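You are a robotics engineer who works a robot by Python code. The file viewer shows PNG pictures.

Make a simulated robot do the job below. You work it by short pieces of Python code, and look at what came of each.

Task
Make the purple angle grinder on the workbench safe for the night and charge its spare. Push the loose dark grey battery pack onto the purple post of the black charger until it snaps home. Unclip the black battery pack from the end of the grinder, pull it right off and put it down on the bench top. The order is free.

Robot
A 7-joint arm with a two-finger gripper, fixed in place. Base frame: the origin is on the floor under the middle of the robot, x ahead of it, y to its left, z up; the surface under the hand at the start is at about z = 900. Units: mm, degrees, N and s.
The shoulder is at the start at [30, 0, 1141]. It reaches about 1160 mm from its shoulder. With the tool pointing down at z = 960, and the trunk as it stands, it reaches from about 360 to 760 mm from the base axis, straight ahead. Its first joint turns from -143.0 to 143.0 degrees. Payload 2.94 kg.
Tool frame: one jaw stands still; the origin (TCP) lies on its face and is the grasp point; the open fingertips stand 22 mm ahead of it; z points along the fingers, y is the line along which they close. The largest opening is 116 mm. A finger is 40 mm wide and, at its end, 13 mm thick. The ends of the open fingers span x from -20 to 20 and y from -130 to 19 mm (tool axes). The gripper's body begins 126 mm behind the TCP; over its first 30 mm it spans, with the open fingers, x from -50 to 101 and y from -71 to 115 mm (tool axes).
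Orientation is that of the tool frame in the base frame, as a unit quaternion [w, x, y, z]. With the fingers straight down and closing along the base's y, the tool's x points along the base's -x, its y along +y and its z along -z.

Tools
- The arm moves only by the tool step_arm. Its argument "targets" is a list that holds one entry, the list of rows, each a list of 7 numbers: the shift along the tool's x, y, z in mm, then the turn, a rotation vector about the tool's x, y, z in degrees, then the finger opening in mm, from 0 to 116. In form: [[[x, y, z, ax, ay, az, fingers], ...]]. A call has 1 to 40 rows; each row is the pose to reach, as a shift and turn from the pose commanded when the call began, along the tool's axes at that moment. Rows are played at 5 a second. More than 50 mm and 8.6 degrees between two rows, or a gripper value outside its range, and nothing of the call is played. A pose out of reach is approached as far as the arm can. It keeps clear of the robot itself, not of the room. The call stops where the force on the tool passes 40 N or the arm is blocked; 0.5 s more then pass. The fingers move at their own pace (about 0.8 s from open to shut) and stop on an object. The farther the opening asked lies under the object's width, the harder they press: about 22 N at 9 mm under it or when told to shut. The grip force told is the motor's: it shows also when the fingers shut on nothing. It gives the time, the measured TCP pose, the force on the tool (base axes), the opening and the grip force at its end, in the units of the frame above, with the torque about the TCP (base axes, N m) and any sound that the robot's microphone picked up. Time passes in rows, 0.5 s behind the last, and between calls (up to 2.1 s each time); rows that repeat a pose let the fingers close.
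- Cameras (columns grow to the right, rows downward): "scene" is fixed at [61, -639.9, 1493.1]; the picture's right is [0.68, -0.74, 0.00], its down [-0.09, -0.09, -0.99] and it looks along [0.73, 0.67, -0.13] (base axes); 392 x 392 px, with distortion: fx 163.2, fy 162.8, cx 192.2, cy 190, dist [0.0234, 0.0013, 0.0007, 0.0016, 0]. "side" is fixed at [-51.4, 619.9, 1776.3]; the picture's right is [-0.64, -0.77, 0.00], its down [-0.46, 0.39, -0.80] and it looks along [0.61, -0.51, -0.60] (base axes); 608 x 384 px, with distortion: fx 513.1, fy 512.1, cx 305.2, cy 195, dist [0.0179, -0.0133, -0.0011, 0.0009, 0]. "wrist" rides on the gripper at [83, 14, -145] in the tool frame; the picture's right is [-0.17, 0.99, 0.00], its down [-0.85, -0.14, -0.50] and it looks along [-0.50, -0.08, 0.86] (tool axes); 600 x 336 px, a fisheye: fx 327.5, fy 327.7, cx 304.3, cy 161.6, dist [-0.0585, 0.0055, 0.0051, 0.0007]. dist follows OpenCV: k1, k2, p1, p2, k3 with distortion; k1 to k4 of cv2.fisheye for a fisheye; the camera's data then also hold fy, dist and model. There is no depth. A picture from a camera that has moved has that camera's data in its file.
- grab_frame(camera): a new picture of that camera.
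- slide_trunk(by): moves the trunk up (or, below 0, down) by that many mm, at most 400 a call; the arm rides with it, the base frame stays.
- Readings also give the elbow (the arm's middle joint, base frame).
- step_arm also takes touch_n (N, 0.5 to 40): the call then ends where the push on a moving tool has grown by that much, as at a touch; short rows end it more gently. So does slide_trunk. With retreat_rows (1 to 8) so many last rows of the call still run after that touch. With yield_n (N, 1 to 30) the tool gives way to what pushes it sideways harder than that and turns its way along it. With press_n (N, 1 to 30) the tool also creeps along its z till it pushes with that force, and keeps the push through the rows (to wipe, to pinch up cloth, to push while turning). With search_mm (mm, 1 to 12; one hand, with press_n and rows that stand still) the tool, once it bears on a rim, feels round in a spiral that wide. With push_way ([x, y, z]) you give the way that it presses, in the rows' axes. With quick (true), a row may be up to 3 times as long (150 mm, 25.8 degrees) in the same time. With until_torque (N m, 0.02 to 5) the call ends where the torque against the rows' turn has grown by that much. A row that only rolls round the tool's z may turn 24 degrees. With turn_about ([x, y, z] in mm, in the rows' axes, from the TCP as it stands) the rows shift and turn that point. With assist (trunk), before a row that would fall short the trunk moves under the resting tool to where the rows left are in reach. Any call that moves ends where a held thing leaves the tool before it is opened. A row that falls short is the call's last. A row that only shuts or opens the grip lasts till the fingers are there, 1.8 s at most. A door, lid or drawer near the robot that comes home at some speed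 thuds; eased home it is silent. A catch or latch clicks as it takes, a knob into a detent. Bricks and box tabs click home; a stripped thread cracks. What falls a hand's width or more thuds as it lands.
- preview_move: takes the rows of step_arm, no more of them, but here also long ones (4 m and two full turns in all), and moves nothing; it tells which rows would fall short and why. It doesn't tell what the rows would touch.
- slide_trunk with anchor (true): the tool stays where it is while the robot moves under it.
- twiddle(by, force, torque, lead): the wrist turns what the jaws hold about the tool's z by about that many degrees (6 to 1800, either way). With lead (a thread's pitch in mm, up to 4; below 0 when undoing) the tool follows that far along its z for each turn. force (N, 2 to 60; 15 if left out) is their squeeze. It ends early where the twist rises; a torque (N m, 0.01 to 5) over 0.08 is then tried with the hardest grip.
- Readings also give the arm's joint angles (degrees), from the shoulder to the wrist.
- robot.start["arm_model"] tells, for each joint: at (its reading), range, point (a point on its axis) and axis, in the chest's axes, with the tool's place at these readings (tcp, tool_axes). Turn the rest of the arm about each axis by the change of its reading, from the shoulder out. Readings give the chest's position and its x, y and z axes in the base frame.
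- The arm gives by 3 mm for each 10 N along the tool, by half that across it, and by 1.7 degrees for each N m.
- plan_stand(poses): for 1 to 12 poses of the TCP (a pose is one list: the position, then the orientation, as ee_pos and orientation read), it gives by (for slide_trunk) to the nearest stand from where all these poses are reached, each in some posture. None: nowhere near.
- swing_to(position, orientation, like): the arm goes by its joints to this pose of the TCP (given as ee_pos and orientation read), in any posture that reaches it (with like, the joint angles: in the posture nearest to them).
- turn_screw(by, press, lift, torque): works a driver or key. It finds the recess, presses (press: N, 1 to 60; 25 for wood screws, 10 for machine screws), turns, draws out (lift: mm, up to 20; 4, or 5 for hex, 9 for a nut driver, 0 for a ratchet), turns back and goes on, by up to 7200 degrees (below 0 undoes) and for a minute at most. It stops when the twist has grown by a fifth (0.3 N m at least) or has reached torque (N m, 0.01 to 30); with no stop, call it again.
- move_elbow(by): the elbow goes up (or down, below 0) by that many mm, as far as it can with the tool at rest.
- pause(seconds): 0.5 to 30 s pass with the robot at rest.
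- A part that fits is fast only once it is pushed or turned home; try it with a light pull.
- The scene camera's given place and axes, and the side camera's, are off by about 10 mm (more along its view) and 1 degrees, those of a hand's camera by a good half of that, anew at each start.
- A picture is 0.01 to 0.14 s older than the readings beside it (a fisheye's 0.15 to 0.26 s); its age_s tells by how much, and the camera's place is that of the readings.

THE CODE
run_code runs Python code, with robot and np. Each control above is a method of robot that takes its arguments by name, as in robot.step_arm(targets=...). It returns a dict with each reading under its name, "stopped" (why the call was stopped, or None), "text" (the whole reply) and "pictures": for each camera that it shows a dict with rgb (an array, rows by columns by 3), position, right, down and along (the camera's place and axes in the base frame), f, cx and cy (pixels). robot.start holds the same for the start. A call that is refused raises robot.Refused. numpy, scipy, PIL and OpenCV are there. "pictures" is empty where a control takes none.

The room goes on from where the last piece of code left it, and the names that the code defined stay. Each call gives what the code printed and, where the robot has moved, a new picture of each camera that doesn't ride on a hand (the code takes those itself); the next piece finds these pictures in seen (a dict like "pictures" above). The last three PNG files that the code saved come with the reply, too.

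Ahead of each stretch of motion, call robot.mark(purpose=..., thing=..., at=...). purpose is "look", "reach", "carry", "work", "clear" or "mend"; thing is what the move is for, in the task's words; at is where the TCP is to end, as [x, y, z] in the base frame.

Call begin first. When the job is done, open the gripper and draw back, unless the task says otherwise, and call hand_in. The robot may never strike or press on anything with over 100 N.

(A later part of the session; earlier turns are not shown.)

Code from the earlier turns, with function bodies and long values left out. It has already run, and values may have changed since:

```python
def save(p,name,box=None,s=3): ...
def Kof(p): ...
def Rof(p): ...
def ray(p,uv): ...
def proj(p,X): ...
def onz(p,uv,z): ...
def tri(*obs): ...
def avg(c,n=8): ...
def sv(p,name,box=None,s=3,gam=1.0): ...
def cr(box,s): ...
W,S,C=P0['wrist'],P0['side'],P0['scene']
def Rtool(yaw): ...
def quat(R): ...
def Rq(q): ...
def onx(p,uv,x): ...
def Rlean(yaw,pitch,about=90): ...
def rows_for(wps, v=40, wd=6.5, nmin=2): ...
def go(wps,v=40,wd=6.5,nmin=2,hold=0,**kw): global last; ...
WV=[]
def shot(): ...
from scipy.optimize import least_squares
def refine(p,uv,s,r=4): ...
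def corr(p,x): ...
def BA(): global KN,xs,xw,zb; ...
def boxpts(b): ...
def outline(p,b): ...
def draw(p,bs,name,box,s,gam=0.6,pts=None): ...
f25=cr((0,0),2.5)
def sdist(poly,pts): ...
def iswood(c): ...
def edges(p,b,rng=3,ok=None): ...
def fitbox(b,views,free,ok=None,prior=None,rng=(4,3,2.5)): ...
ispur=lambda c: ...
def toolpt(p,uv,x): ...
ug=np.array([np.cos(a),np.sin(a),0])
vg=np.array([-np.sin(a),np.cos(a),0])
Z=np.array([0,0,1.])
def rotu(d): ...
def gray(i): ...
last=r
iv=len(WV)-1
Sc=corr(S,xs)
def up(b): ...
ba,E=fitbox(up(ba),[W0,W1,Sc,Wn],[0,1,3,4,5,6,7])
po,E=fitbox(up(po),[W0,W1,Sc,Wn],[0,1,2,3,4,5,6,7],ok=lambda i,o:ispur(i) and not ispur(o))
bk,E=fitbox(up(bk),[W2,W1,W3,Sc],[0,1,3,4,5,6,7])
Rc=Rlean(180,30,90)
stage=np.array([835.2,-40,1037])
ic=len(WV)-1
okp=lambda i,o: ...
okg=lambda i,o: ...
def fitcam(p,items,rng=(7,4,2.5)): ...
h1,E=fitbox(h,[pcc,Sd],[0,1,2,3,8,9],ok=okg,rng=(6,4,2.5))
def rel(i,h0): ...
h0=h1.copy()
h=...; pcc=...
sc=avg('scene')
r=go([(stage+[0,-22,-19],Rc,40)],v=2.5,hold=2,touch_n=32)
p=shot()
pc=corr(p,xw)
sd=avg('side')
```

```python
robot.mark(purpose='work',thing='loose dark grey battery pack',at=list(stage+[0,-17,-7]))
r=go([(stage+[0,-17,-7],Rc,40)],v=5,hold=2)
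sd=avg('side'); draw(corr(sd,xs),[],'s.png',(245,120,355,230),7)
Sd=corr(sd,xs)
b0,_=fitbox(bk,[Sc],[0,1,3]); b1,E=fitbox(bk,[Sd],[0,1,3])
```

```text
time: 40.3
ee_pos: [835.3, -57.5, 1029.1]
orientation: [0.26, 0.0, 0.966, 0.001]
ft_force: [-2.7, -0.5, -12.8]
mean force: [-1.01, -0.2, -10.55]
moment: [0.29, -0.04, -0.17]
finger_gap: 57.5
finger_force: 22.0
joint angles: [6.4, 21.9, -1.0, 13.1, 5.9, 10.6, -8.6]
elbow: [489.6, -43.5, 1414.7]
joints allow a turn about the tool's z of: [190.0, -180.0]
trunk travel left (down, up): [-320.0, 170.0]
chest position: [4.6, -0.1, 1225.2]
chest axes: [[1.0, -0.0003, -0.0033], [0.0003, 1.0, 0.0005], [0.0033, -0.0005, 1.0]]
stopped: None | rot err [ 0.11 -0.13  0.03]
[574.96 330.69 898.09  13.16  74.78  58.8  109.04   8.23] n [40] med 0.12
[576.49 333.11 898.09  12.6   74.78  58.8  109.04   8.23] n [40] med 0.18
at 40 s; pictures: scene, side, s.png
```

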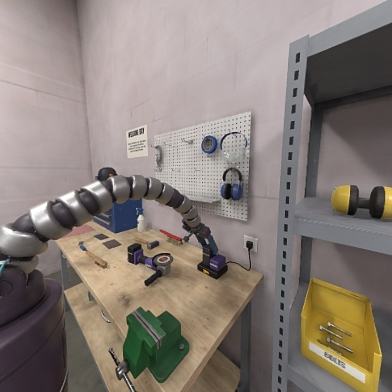

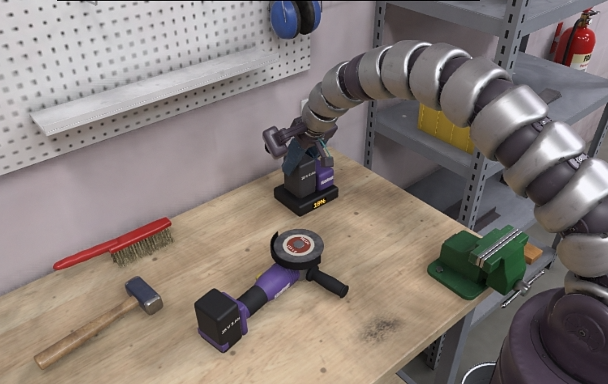

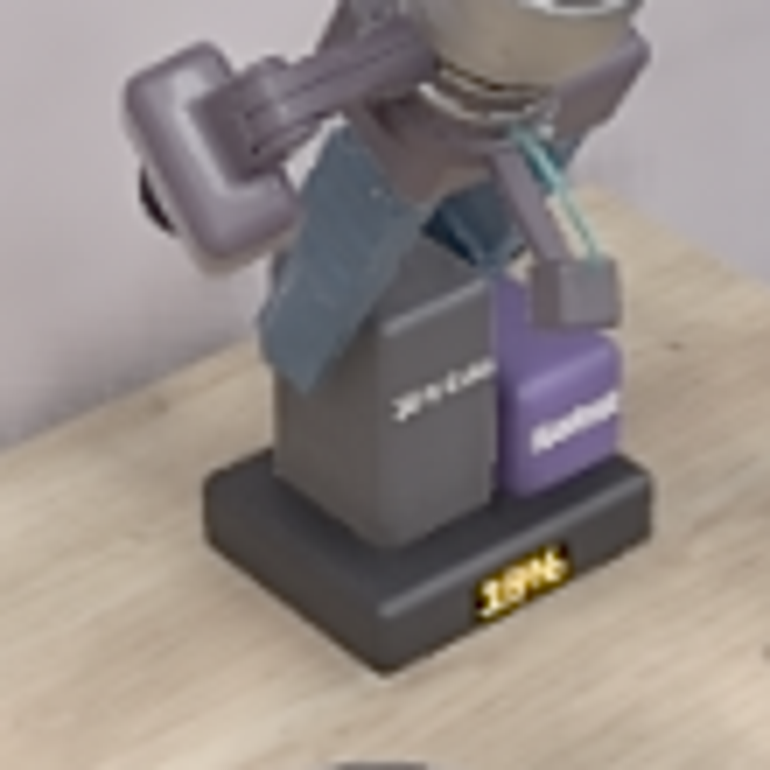

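```python
pe=np.array([835.5,-57,1029])
robot.mark(purpose='clear',thing='loose dark grey battery pack',at=list(pe+[0,5,0]-75*Rc[:,2]))
r=go([(pe+[0,1,0],Rc,68),(pe+[0,4,0]-6*Rc[:,2],Rc,74)],v=3,nmin=3)
Rb=Rtool(190.2); cb=np.array([574,335,0.]); hov=cb+34*vg+1050*Z
robot.mark(purpose='reach',thing='black battery pack',at=list(hov))
wps=[(pe+[0,5,0]-75*Rc[:,2],Rc,74),([735,40,1120],Rlean(183,22),74),(hov+[10,-25,35],Rlean(190,2),72),(hov,Rb,72)]
print(robot.preview_move(targets=[rows_for(wps)])['text'])
r=go(wps,v=38)
p=shot(); pc=corr(p,xw); bn=bk.copy(); bn[:2]=cb[:2]; draw(pc,[bn],'w.png',(0,0,600,336),2.5)
```

```text
time: 41.6
ee_pos: [832.8, -52.9, 1034.9]
orientation: [0.262, 0.001, 0.965, -0.003]
ft_force: [-0.3, 1.0, -0.5]
moment: [0.02, 0.02, 0.03]
finger_gap: 73.5
finger_force: 0.0
joint angles: [6.3, 21.5, -1.3, 13.6, 5.3, 10.3, -7.5]
elbow: [484.0, -36.6, 1422.0]
joints allow a turn about the tool's z of: [180.0, -180.0]
trunk travel left (down, up): [-320.0, 170.0]
chest position: [3.6, -0.3, 1223.6]
chest axes: [[1.0, 0.0, -0.0025], [0.0, 1.0, 0.0002], [0.0025, -0.0002, 1.0]]
stopped: None | rot err [-0.3  -0.38 -0.2 ]
every row is in reach
time: 46.5
ee_pos: [566.8, 369.9, 1047.4]
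orientation: [0.004, -0.089, 0.996, -0.002]
ft_force: [0.2, -0.3, 0.4]
moment: [0.01, -0.03, -0.01]
finger_gap: 73.5
finger_force: 0.0
joint angles: [-10.0, 20.7, -17.7, 9.3, 15.9, 25.5, 28.3]
elbow: [399.0, 238.7, 1448.8]
joints allow a turn about the tool's z of: [140.0, -210.0]
trunk travel left (down, up): [-320.0, 170.0]
chest position: [2.5, 0.7, 1225.7]
chest axes: [[1.0, 0.0, -0.002], [0.0, 1.0, -0.0014], [0.002, 0.0014, 1.0]]
stopped: None | rot err [-0.19 -0.48  0.01]
at 47 s; pictures: scene, side, w.png
```

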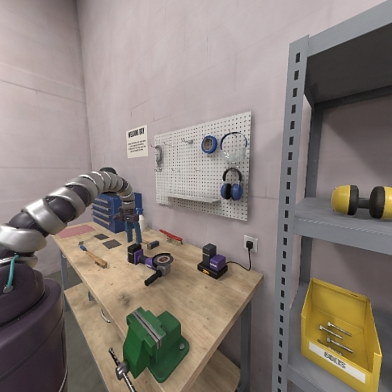

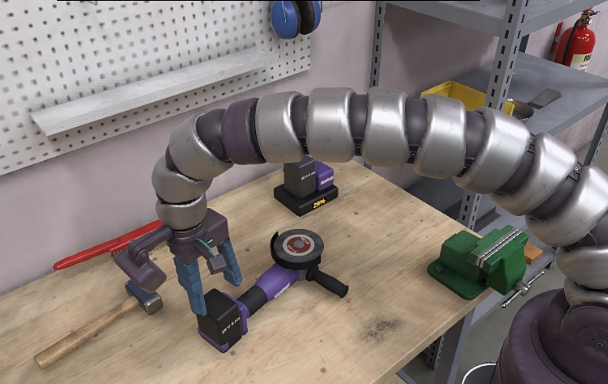

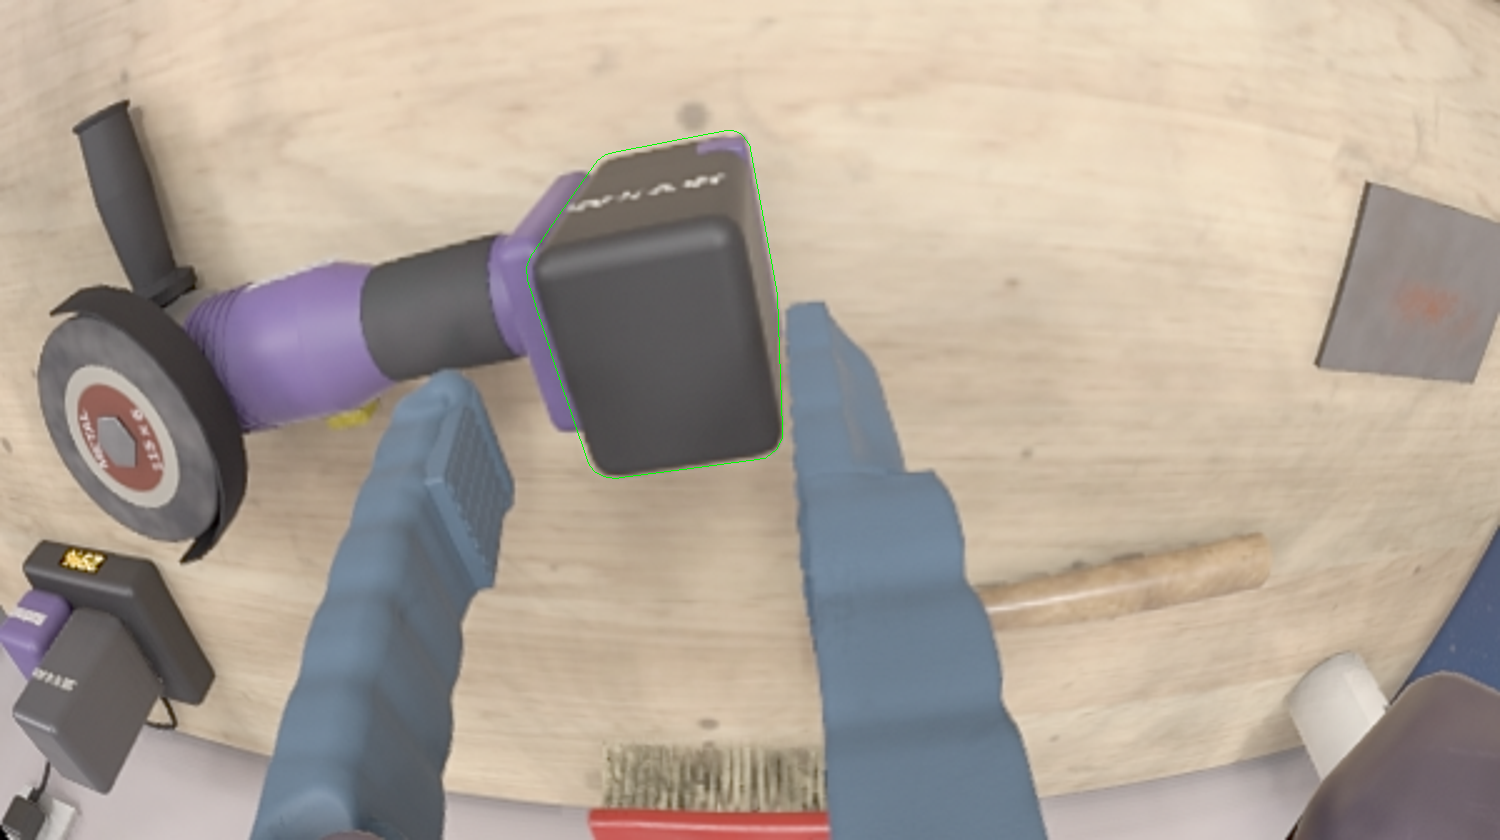

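```python
bn,E=fitbox(bn,[pc],[0,1,2,3],rng=(5,3,2.5))
def intool(p,b): return p['R'].T@(np.array([b[0],b[1],b[2]+b[6]])-p['ee'])
print('black top centre in tool',intool(pc,bn))
q=corr(WV[ic],xw); hh=h1.copy(); hh[1]+=3; hh,_=fitbox(hh,[q],[0,1,2,3,8,9],ok=okg,rng=(8,4,2.5)); print('spare top centre in tool',intool(q,hh))
draw(pc,[bn],'w.png',(170,30,340,210),6)
```

```text
[577.09 334.61 892.89  10.89  74.78  58.8  109.04   8.23] n [65] med 0.1
black top centre in tool [ -3.52 -36.34  45.66]
[831.12 -66.91 943.87  -0.56  73.25  57.28 108.44   8.33  -0.07   0.3 ] n [140] med 0.35
spare top centre in tool [ -4.86 -26.66 -13.75]
at 47 s; pictures: w.png
```

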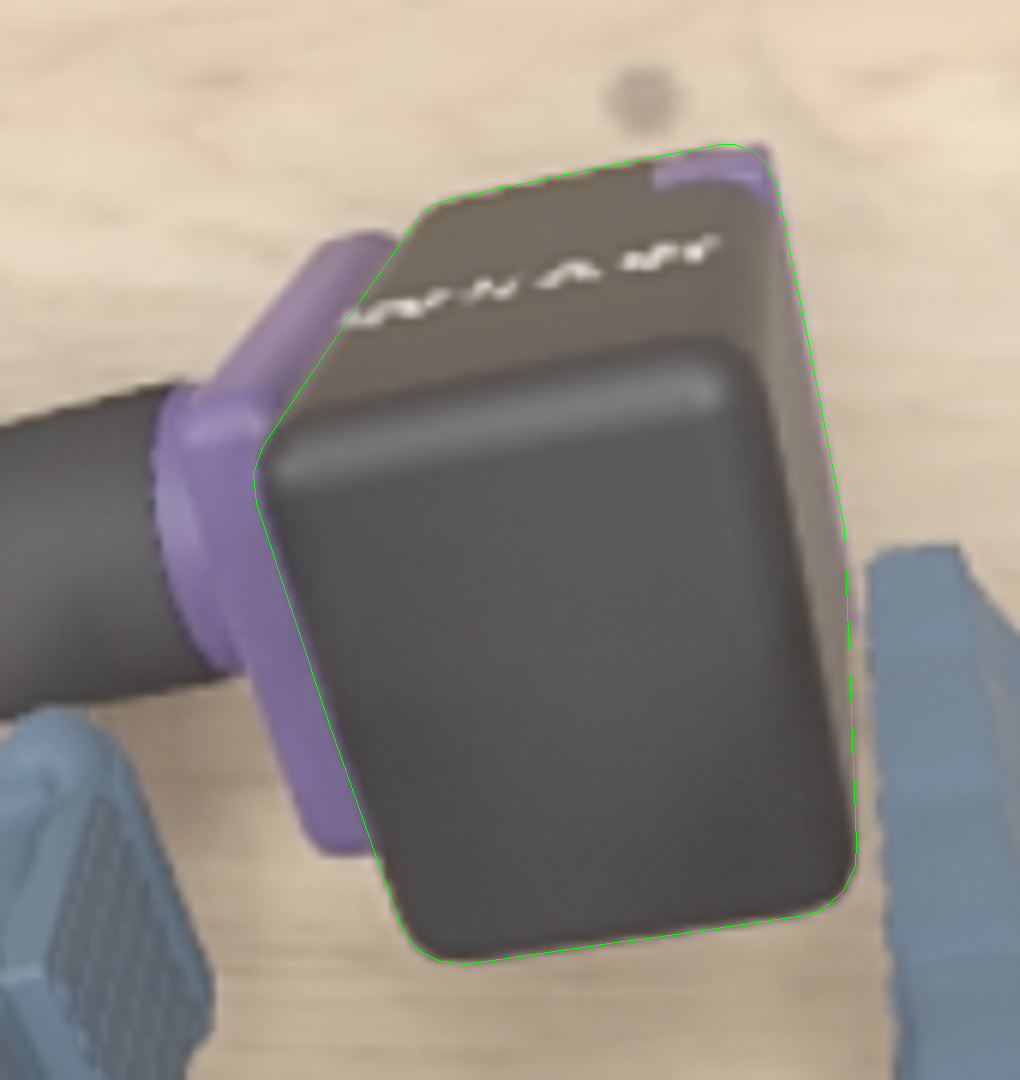

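```python
Rb=Rtool(190.7); pb=hov-7*vg+2*ug; pb[2]=0
robot.mark(purpose='reach',thing='black battery pack',at=list(pb+1012*Z))
r=go([(pb+2.5*vg+1028*Z,Rb,68),(pb+1012*Z,Rb,61)],v=12)
robot.mark(purpose='work',thing='black battery pack',at=list(pb+996*Z))
r=go([(pb+996*Z,Rb,61)],v=3,hold=2,touch_n=30)
p=shot(); pc=corr(p,xw); draw(pc,[],'w.png',(0,0,600,336),2.5)
sd=avg('side'); sv(sd,'s.png',(170,220,370,370),5,0.7);sc=avg('scene'); sv(sc,'c.png',(120,235,180,290),16,0.6)
```

```text
time: 47.9
ee_pos: [569.4, 362.6, 1011.7]
orientation: [0.0, -0.092, 0.996, -0.001]
ft_force: [-1.7, 5.3, 3.8]
moment: [0.15, 0.11, -0.09]
finger_gap: 61.0
finger_force: 0.0
joint angles: [-9.3, 21.7, -18.0, 9.7, 15.0, 24.1, 27.5]
elbow: [409.7, 234.2, 1422.2]
joints allow a turn about the tool's z of: [150.0, -210.0]
trunk travel left (down, up): [-320.0, 170.0]
chest position: [1.2, 1.8, 1226.4]
chest axes: [[1.0, 0.0004, -0.0017], [-0.0004, 1.0, -0.0018], [0.0017, 0.0018, 1.0]]
stopped: None | rot err [-0.11 -0.01 -0.15]
time: 49.9
ee_pos: [568.9, 363.8, 1001.4]
orientation: [0.004, -0.09, 0.996, -0.01]
ft_force: [-2.7, 5.0, 14.3]
mean force: [-2.29, 5.0, 14.52]
moment: [-0.66, -0.04, -0.1]
finger_gap: 61.0
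finger_force: 0.4
joint angles: [-9.4, 22.2, -18.3, 9.5, 13.3, 24.0, 29.0]
elbow: [408.5, 240.1, 1413.8]
joints allow a turn about the tool's z of: [150.0, -210.0]
trunk travel left (down, up): [-320.0, 170.0]
chest position: [1.7, 1.3, 1227.2]
chest axes: [[1.0, 0.0001, -0.0011], [-0.0001, 1.0, -0.0014], [0.0011, 0.0014, 1.0]]
stopped: None | rot err [-1.1  -0.56 -0.37]
at 50 s; pictures: scene, side, w.png, s.png, c.png
```

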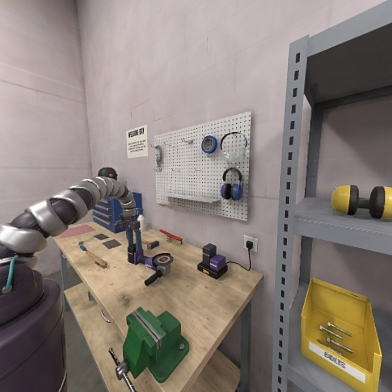

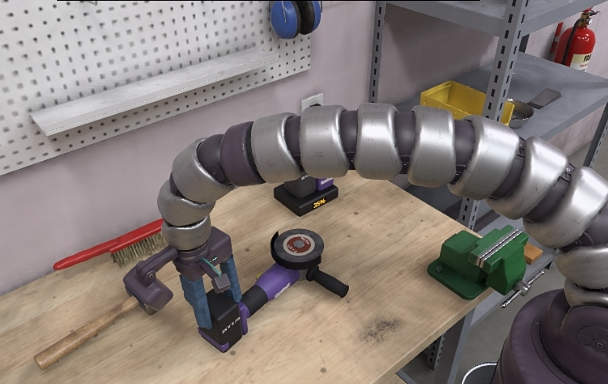

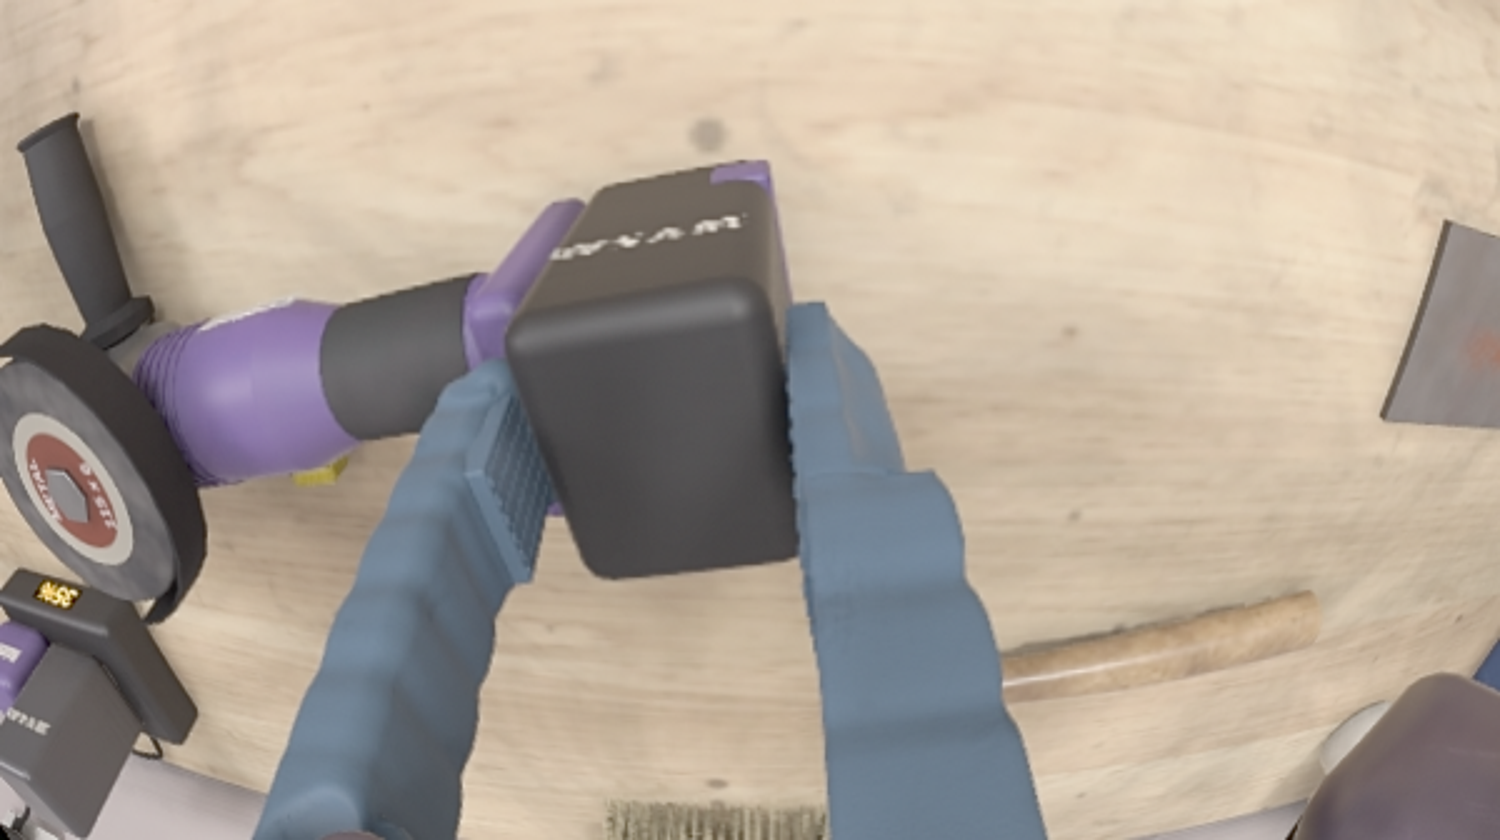

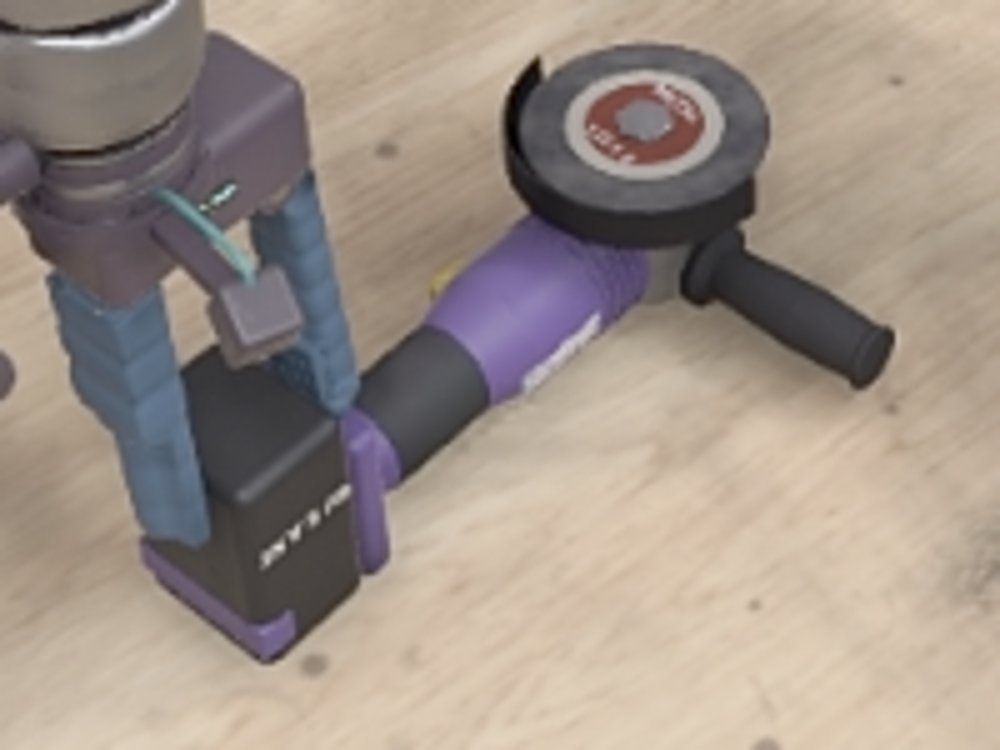

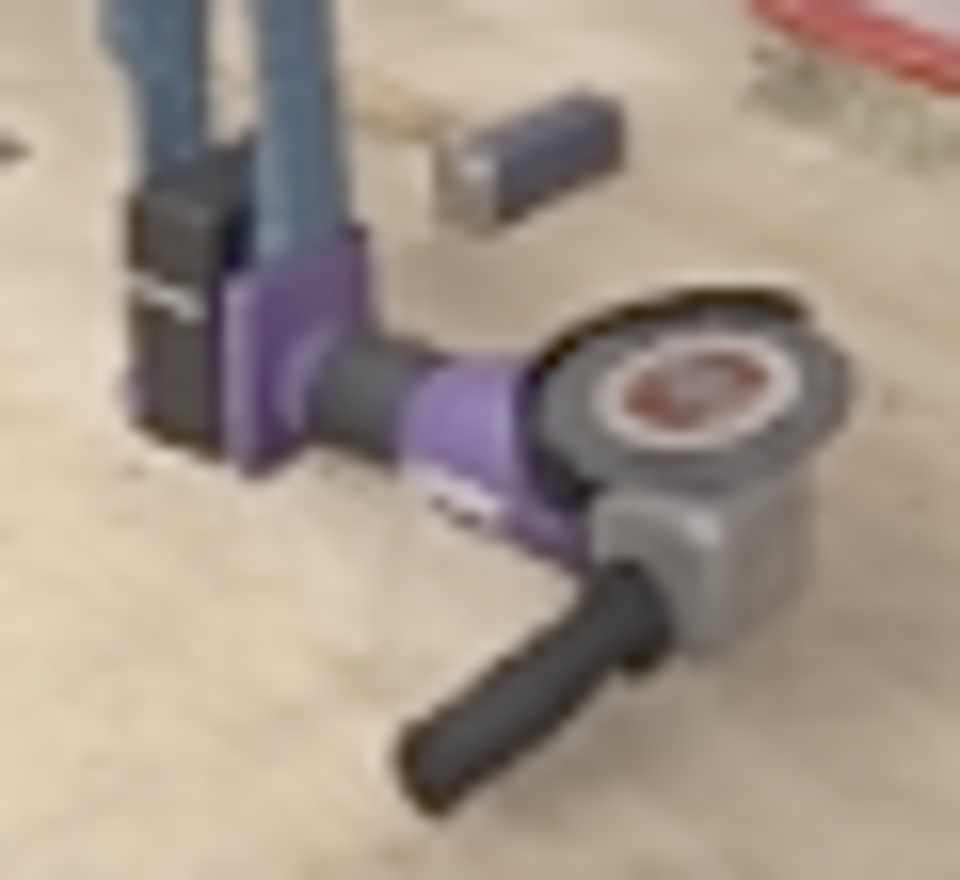

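```python
r=go([(pb+990.5*Z+1*vg,rotu(1.5)@Rb,61)],v=1.5,wd=0.5,hold=2)
p=shot(); pc=corr(p,xw); draw(pc,[],'w.png',(0,0,600,336),2.5)
sd=avg('side'); sv(sd,'s.png',(170,220,370,370),5,0.7)
```

```text
time: 51.4
ee_pos: [568.9, 363.9, 1001.0]
orientation: [0.005, -0.09, 0.996, -0.012]
ft_force: [-5.9, 3.8, 24.5]
mean force: [-5.08, 4.63, 24.15]
moment: [-1.44, -0.07, -0.28]
finger_gap: 61.0
finger_force: 0.3
joint angles: [-9.4, 22.3, -18.3, 9.3, 12.8, 24.1, 29.4]
elbow: [408.4, 242.2, 1413.6]
joints allow a turn about the tool's z of: [150.0, -210.0]
trunk travel left (down, up): [-320.0, 170.0]
chest position: [1.5, 0.5, 1225.9]
chest axes: [[1.0, 0.0001, -0.0003], [-0.0001, 1.0, -0.001], [0.0003, 0.001, 1.0]]
stopped: None | rot err [-2.79 -0.96 -0.38]
at 51 s; pictures: scene, side, w.png, s.png
```

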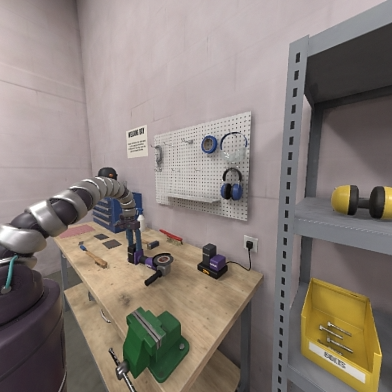

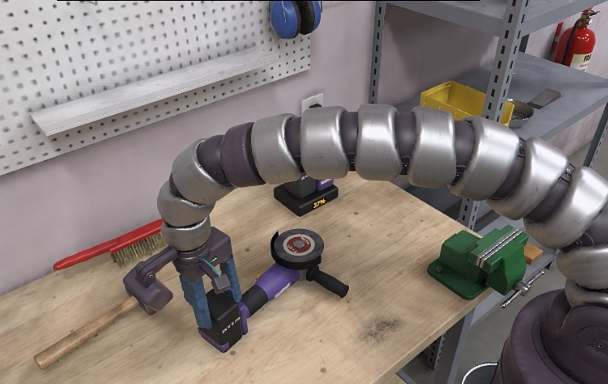

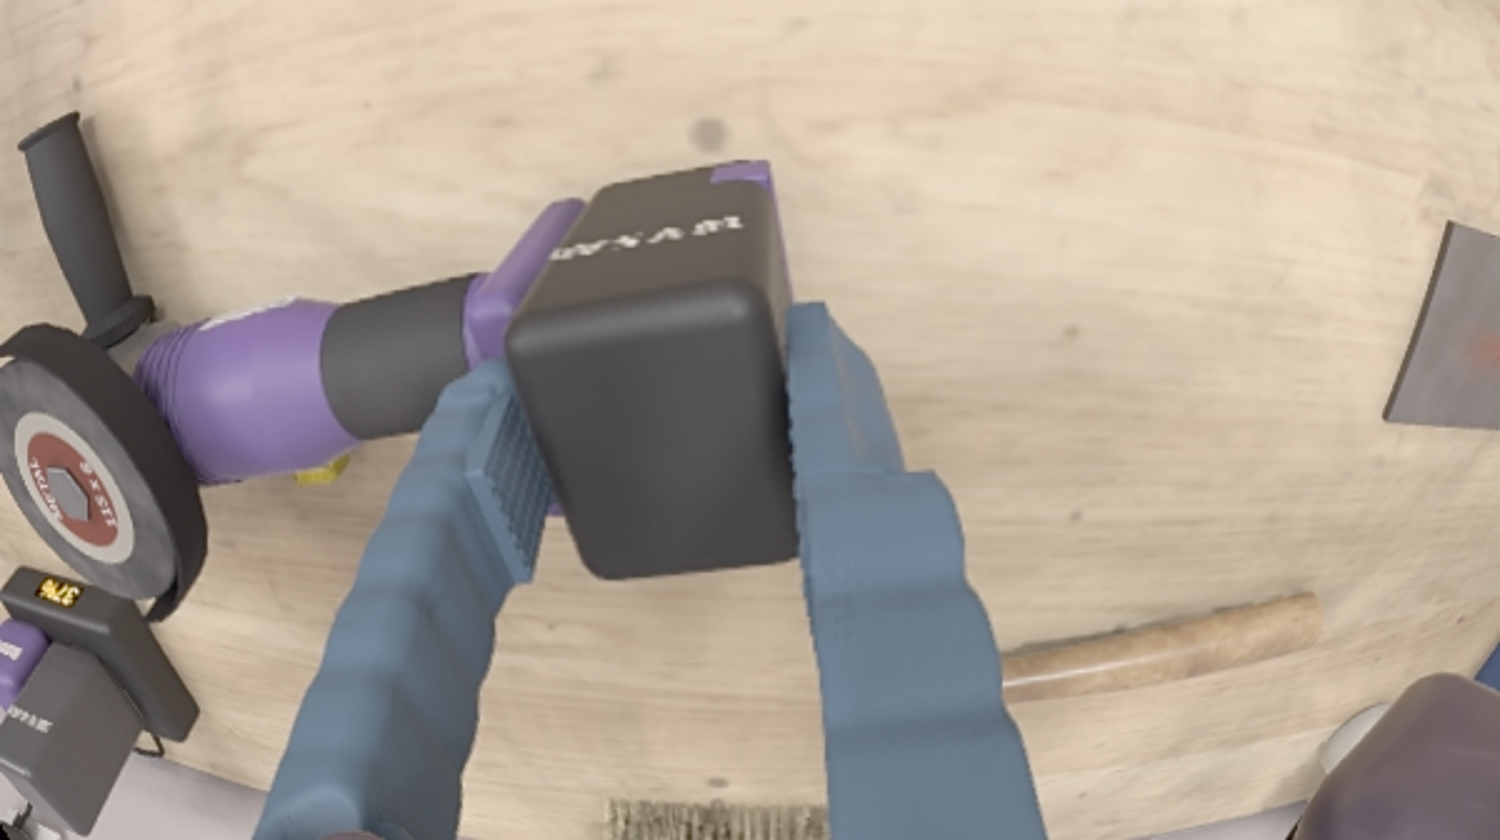

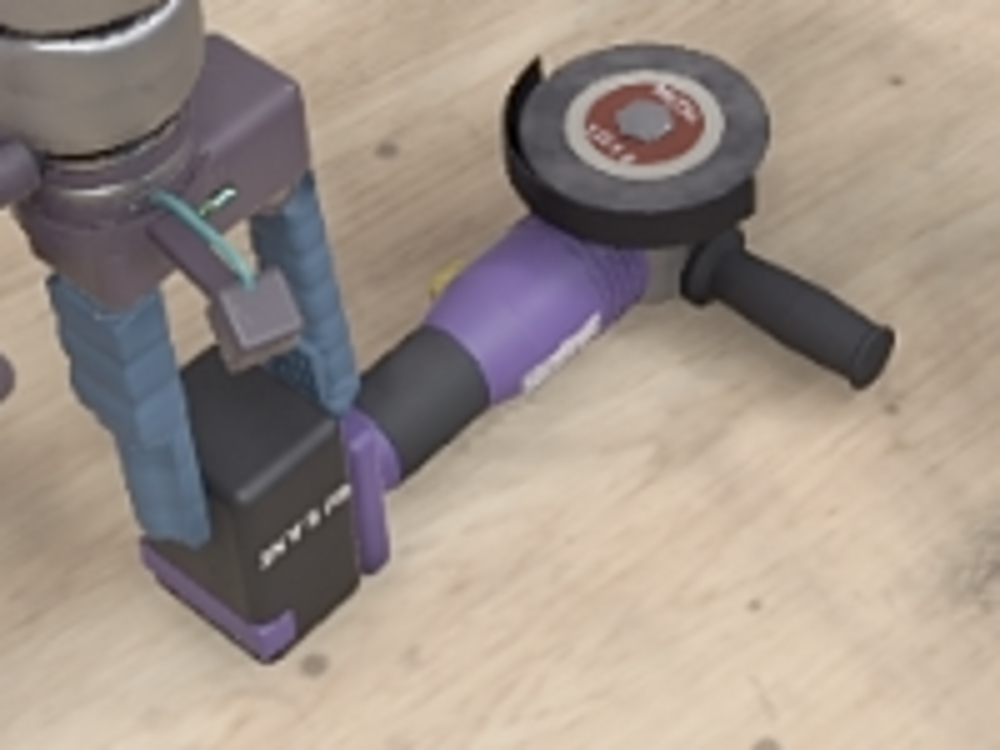

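```python
ih=len(WV)-3; Wh=corr(WV[ih],xw); Wl=corr(WV[-1],xw); Sd=corr(sd,xs); s5=cr((170,220),5)
ee=np.array(last['ee_pos']); a=np.radians(10.5); ug=np.array([np.cos(a),np.sin(a),0]); vg=np.array([-np.sin(a),np.cos(a),0])
O=ee-57.5*vg; O[2]=0
def G(X): X=np.array(X)-O; return np.array([X@ug,X@vg,X[2]])
def onplane(p,uv,n,X0):
    o,d=ray(p,uv); return o+d*((X0-o)@n)/(d@n)
dc=tri((Wh,f25(116,441)),(Sd,s5(647,121))); print('nut',G(dc[0]),dc[1])
u0=G(dc[0])[0]; X0=O+u0*ug
print('side view, points on the axis plane')
for n,uv in [('junction top',(462,338)),('neck top',(378,420)),('guard top',(548,185))]: print(n,G(onplane(Sd,s5(*uv),ug,X0)))
# axis circles overlay
def circ(v,r,zc,u=0): t=np.linspace(0,2*np.pi,60); return O+np.outer(u+r*np.cos(t),ug)+v*vg+np.outer(zc+r*np.sin(t),Z)
def ring(c,r,z): t=np.linspace(0,2*np.pi,90); return np.column_stack([c[0]+r*np.cos(t),c[1]+r*np.sin(t),0*t+z])
pts=np.vstack([circ(-26,22,940,u0),circ(-88,23,940,u0),circ(-115,31,940,u0),ring(dc[0],63,dc[0][2]-4)])
draw(Wh,[],'w.png',(0,30,330,250),4.5,pts=proj(Wh,pts)); draw(Sd,[],'s.png',(190,220,350,360),7,pts=proj(Sd,pts))
for nm,i,uv in [(116,1,(290,428)),(95,2,(372,396)),(85,iv,(405,383)),(73.5,ih,(447,371)),(61,-1,(495,361))]:
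    q=corr(WV[i],xw); print(nm,[toolpt(q,f25(*uv),x) for x in (17,12)])
print('fixed',toolpt(Wl,f25(790,306),17),toolpt(Wl,f25(823,303),17),toolpt(Wl,f25(935,473),-20),toolpt(Wl,f25(868,355),-5))
sv(S,'c.png',(385,10,485,125),9,0.7)
```

```text
nut [   2.47 -227.12  980.7 ] [0.5, 0.5]
side view, points on the axis plane
junction top [   2.47 -100.89  942.38]
neck top [  2.47 -48.47 935.5 ]
guard top [   2.47 -159.77  990.94]
116 [array([  17.  , -130.1 ,    9.91]), array([  12.  , -138.7 ,   19.52])]
95 [array([  17.  , -103.55,   14.91]), array([  12.  , -110.7 ,   25.11])]
85 [array([ 17.  , -96.94,  21.6 ]), array([  12.  , -103.54,   32.04])]
73.5 [array([ 17.  , -84.97,  24.13]), array([ 12.  , -90.83,  34.78])]
61 [array([ 17.  , -71.05,  23.39]), array([ 12.  , -76.05,  34.03])]
fixed [17.    2.48 26.66] [17.   10.21 25.61] [-20.    30.52   3.94] [-5.   19.83 37.6 ]
at 51 s; pictures: w.png, s.png, c.png
```

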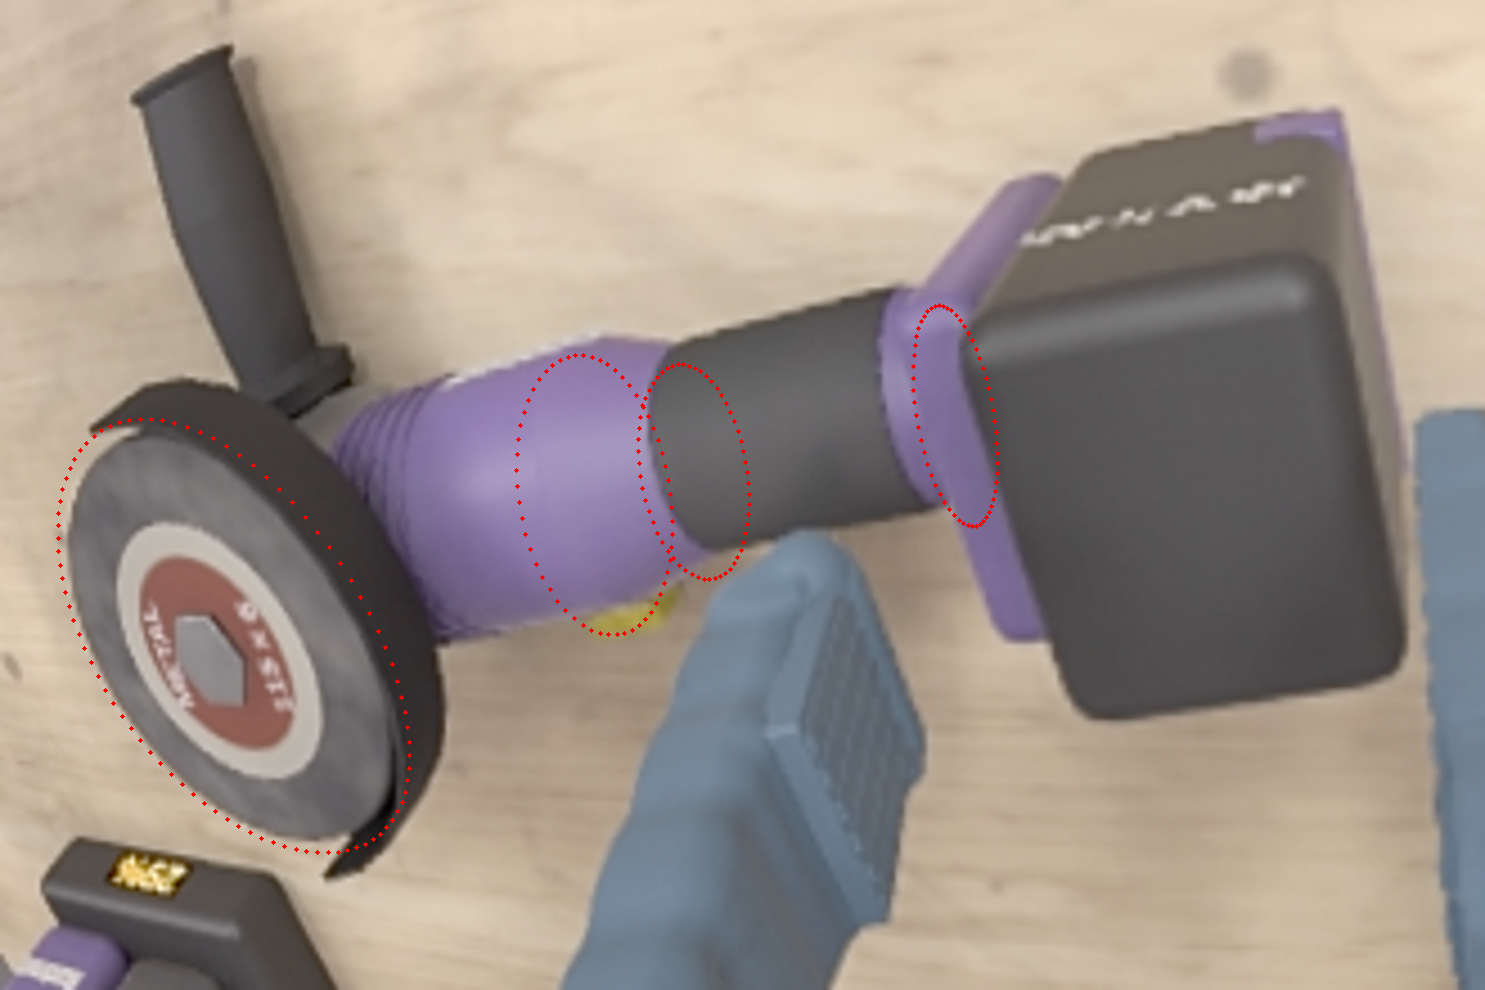

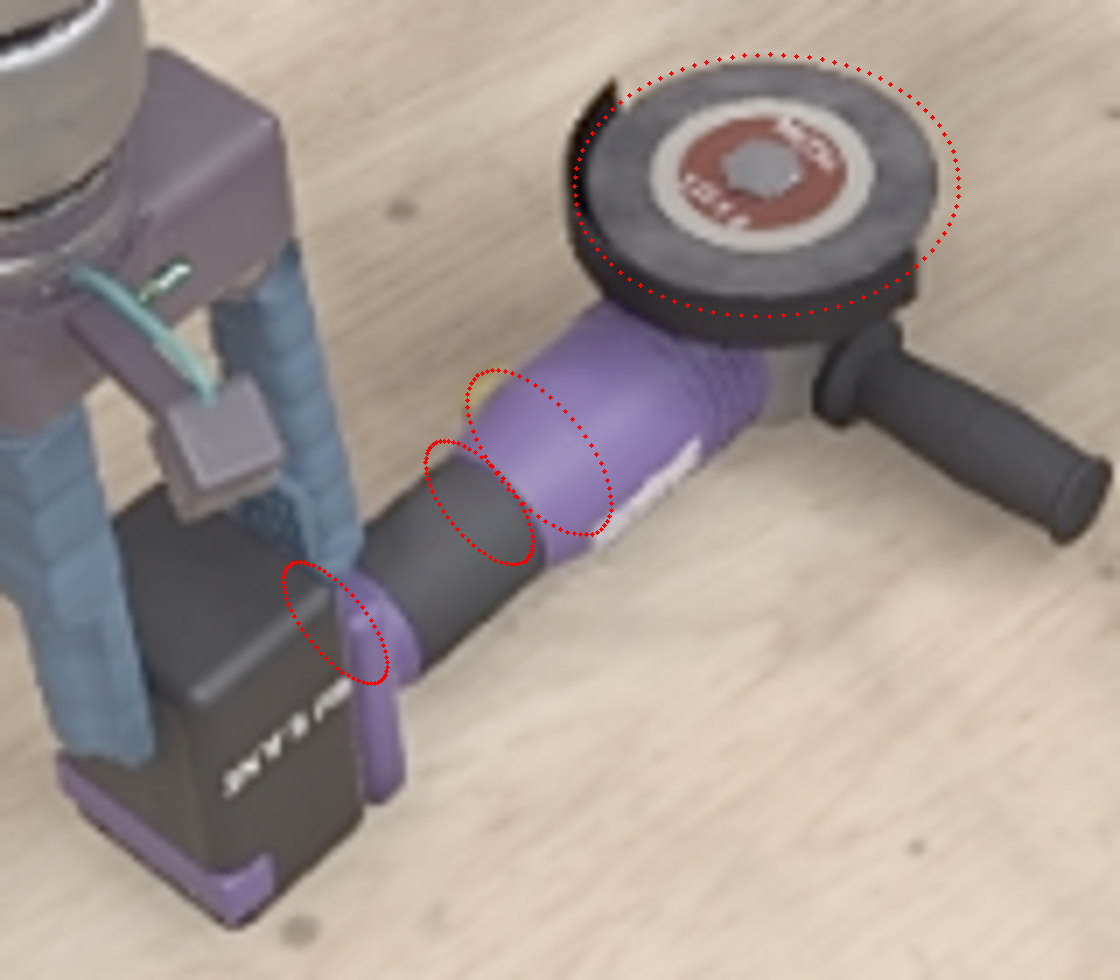

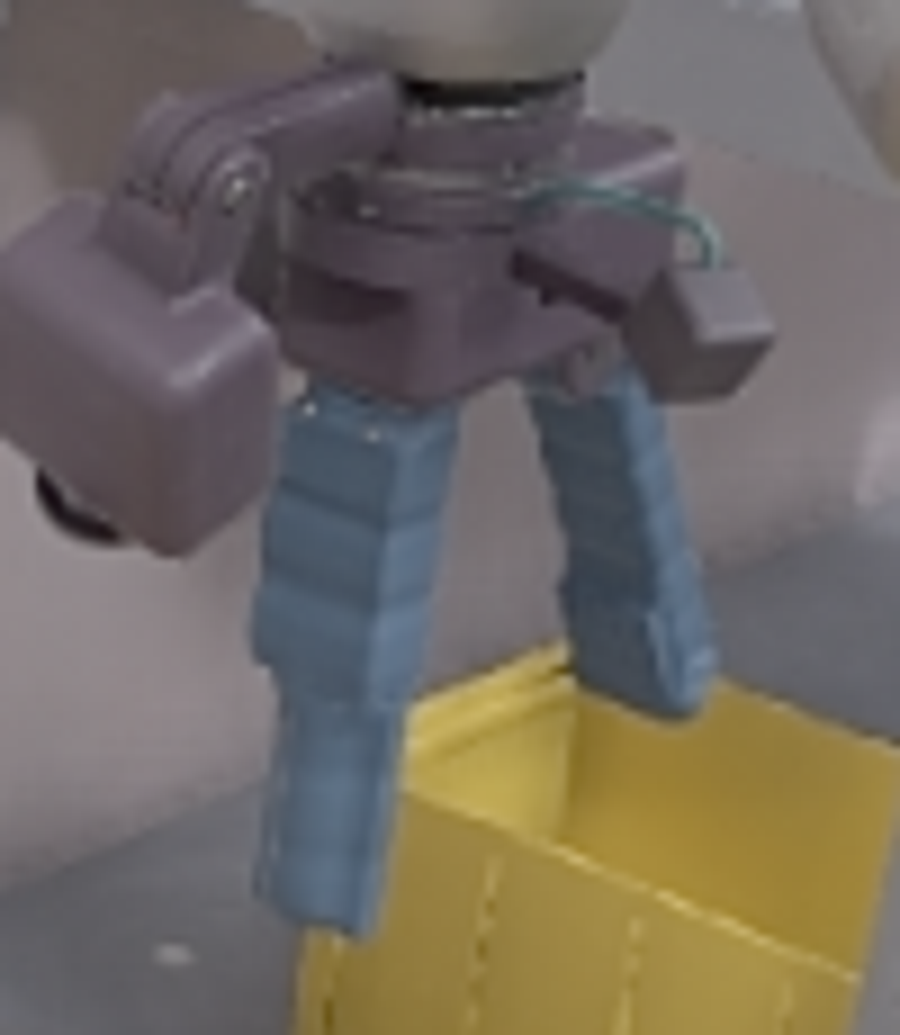

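```python
w45=cr((0,30),4.5); s7=cr((190,220),7)
def fitcirc(wp,sp_,x0):
    def res(x):
        out=[]
        for p,f,l in ((Wh,w45,wp),(Sd,s7,sp_)):
            for uv in l:
                q=G(onplane(p,f(*uv),vg,O+x[0]*vg)); out.append(np.hypot(q[0]-x[3],q[2]-x[2])-x[1])
        return out
    so=least_squares(res,x0); print('v,r,zc,u',so.x,np.abs(so.fun).max()); return so.x
j=fitcirc([(668,348),(653,385),(650,430),(660,480),(685,528),(710,548)],[(457,450),(490,462),(520,495),(542,535),(547,567)],[-100,24,928,0])
n=fitcirc([(895,290),(880,330),(882,400),(900,460),(930,503)],[(362,570),(390,597),(412,635),(420,668)],[-40,24,928,0])
for uv in [(590,338),(500,360),(400,388)]:
    o,d=ray(Wh,w45(*uv)); nn=np.cross(d,vg); nn/=np.linalg.norm(nn); ax=O+j[3]*ug+j[2]*Z; print('housing r',abs((ax-o)@nn), G(onplane(Wh,w45(*uv),np.cross(nn,vg),ax)))
print('plate corner',G(tri((Wh,w45(912,335)),(Sd,s7(378,600)))[0]),tri((Wh,w45(912,335)),(Sd,s7(378,600)))[1])
print('plate bottom',G(tri((Wh,w45(1015,177)),(Sd,s7(405,785)))[0]))
print('pack',G([bn[0],bn[1],bn[2]]))
print('switch',G(tri((Wh,w45(630,615)),(Sd,s7(482,395)))[0]))
pts=np.vstack([circ(*j),circ(*n),circ(j[0]-22,29,j[2],j[3])])
draw(Wh,[],'w.png',(0,30,330,250),4.5,pts=proj(Wh,pts)); draw(Sd,[],'s.png',(190,220,350,360),7,pts=proj(Sd,pts)); draw(Wl,[],'c.png',(0,30,330,250),4.5,pts=proj(Wl,pts))
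```

```text
v,r,zc,u [-96.31  23.26 922.38   5.18] 4.14820181679778
v,r,zc,u [-31.06  21.96 942.13  -4.96] 2.298520559192408
housing r 31.70617527833513 [ -25.47 -119.5   914.27]
housing r 33.06053866289119 [ -26.82 -147.88  914.07]
housing r 34.31145224380846 [ -28.06 -183.65  913.9 ]
plate corner [-31.16 -13.51 984.9 ] [1.9, 1.9]
plate bottom [-34.36 -13.22 905.3 ]
pack [  2.72  27.21 892.89]
switch [  33.88 -121.88  939.4 ]
at 51 s; pictures: w.png, s.png, c.png
```

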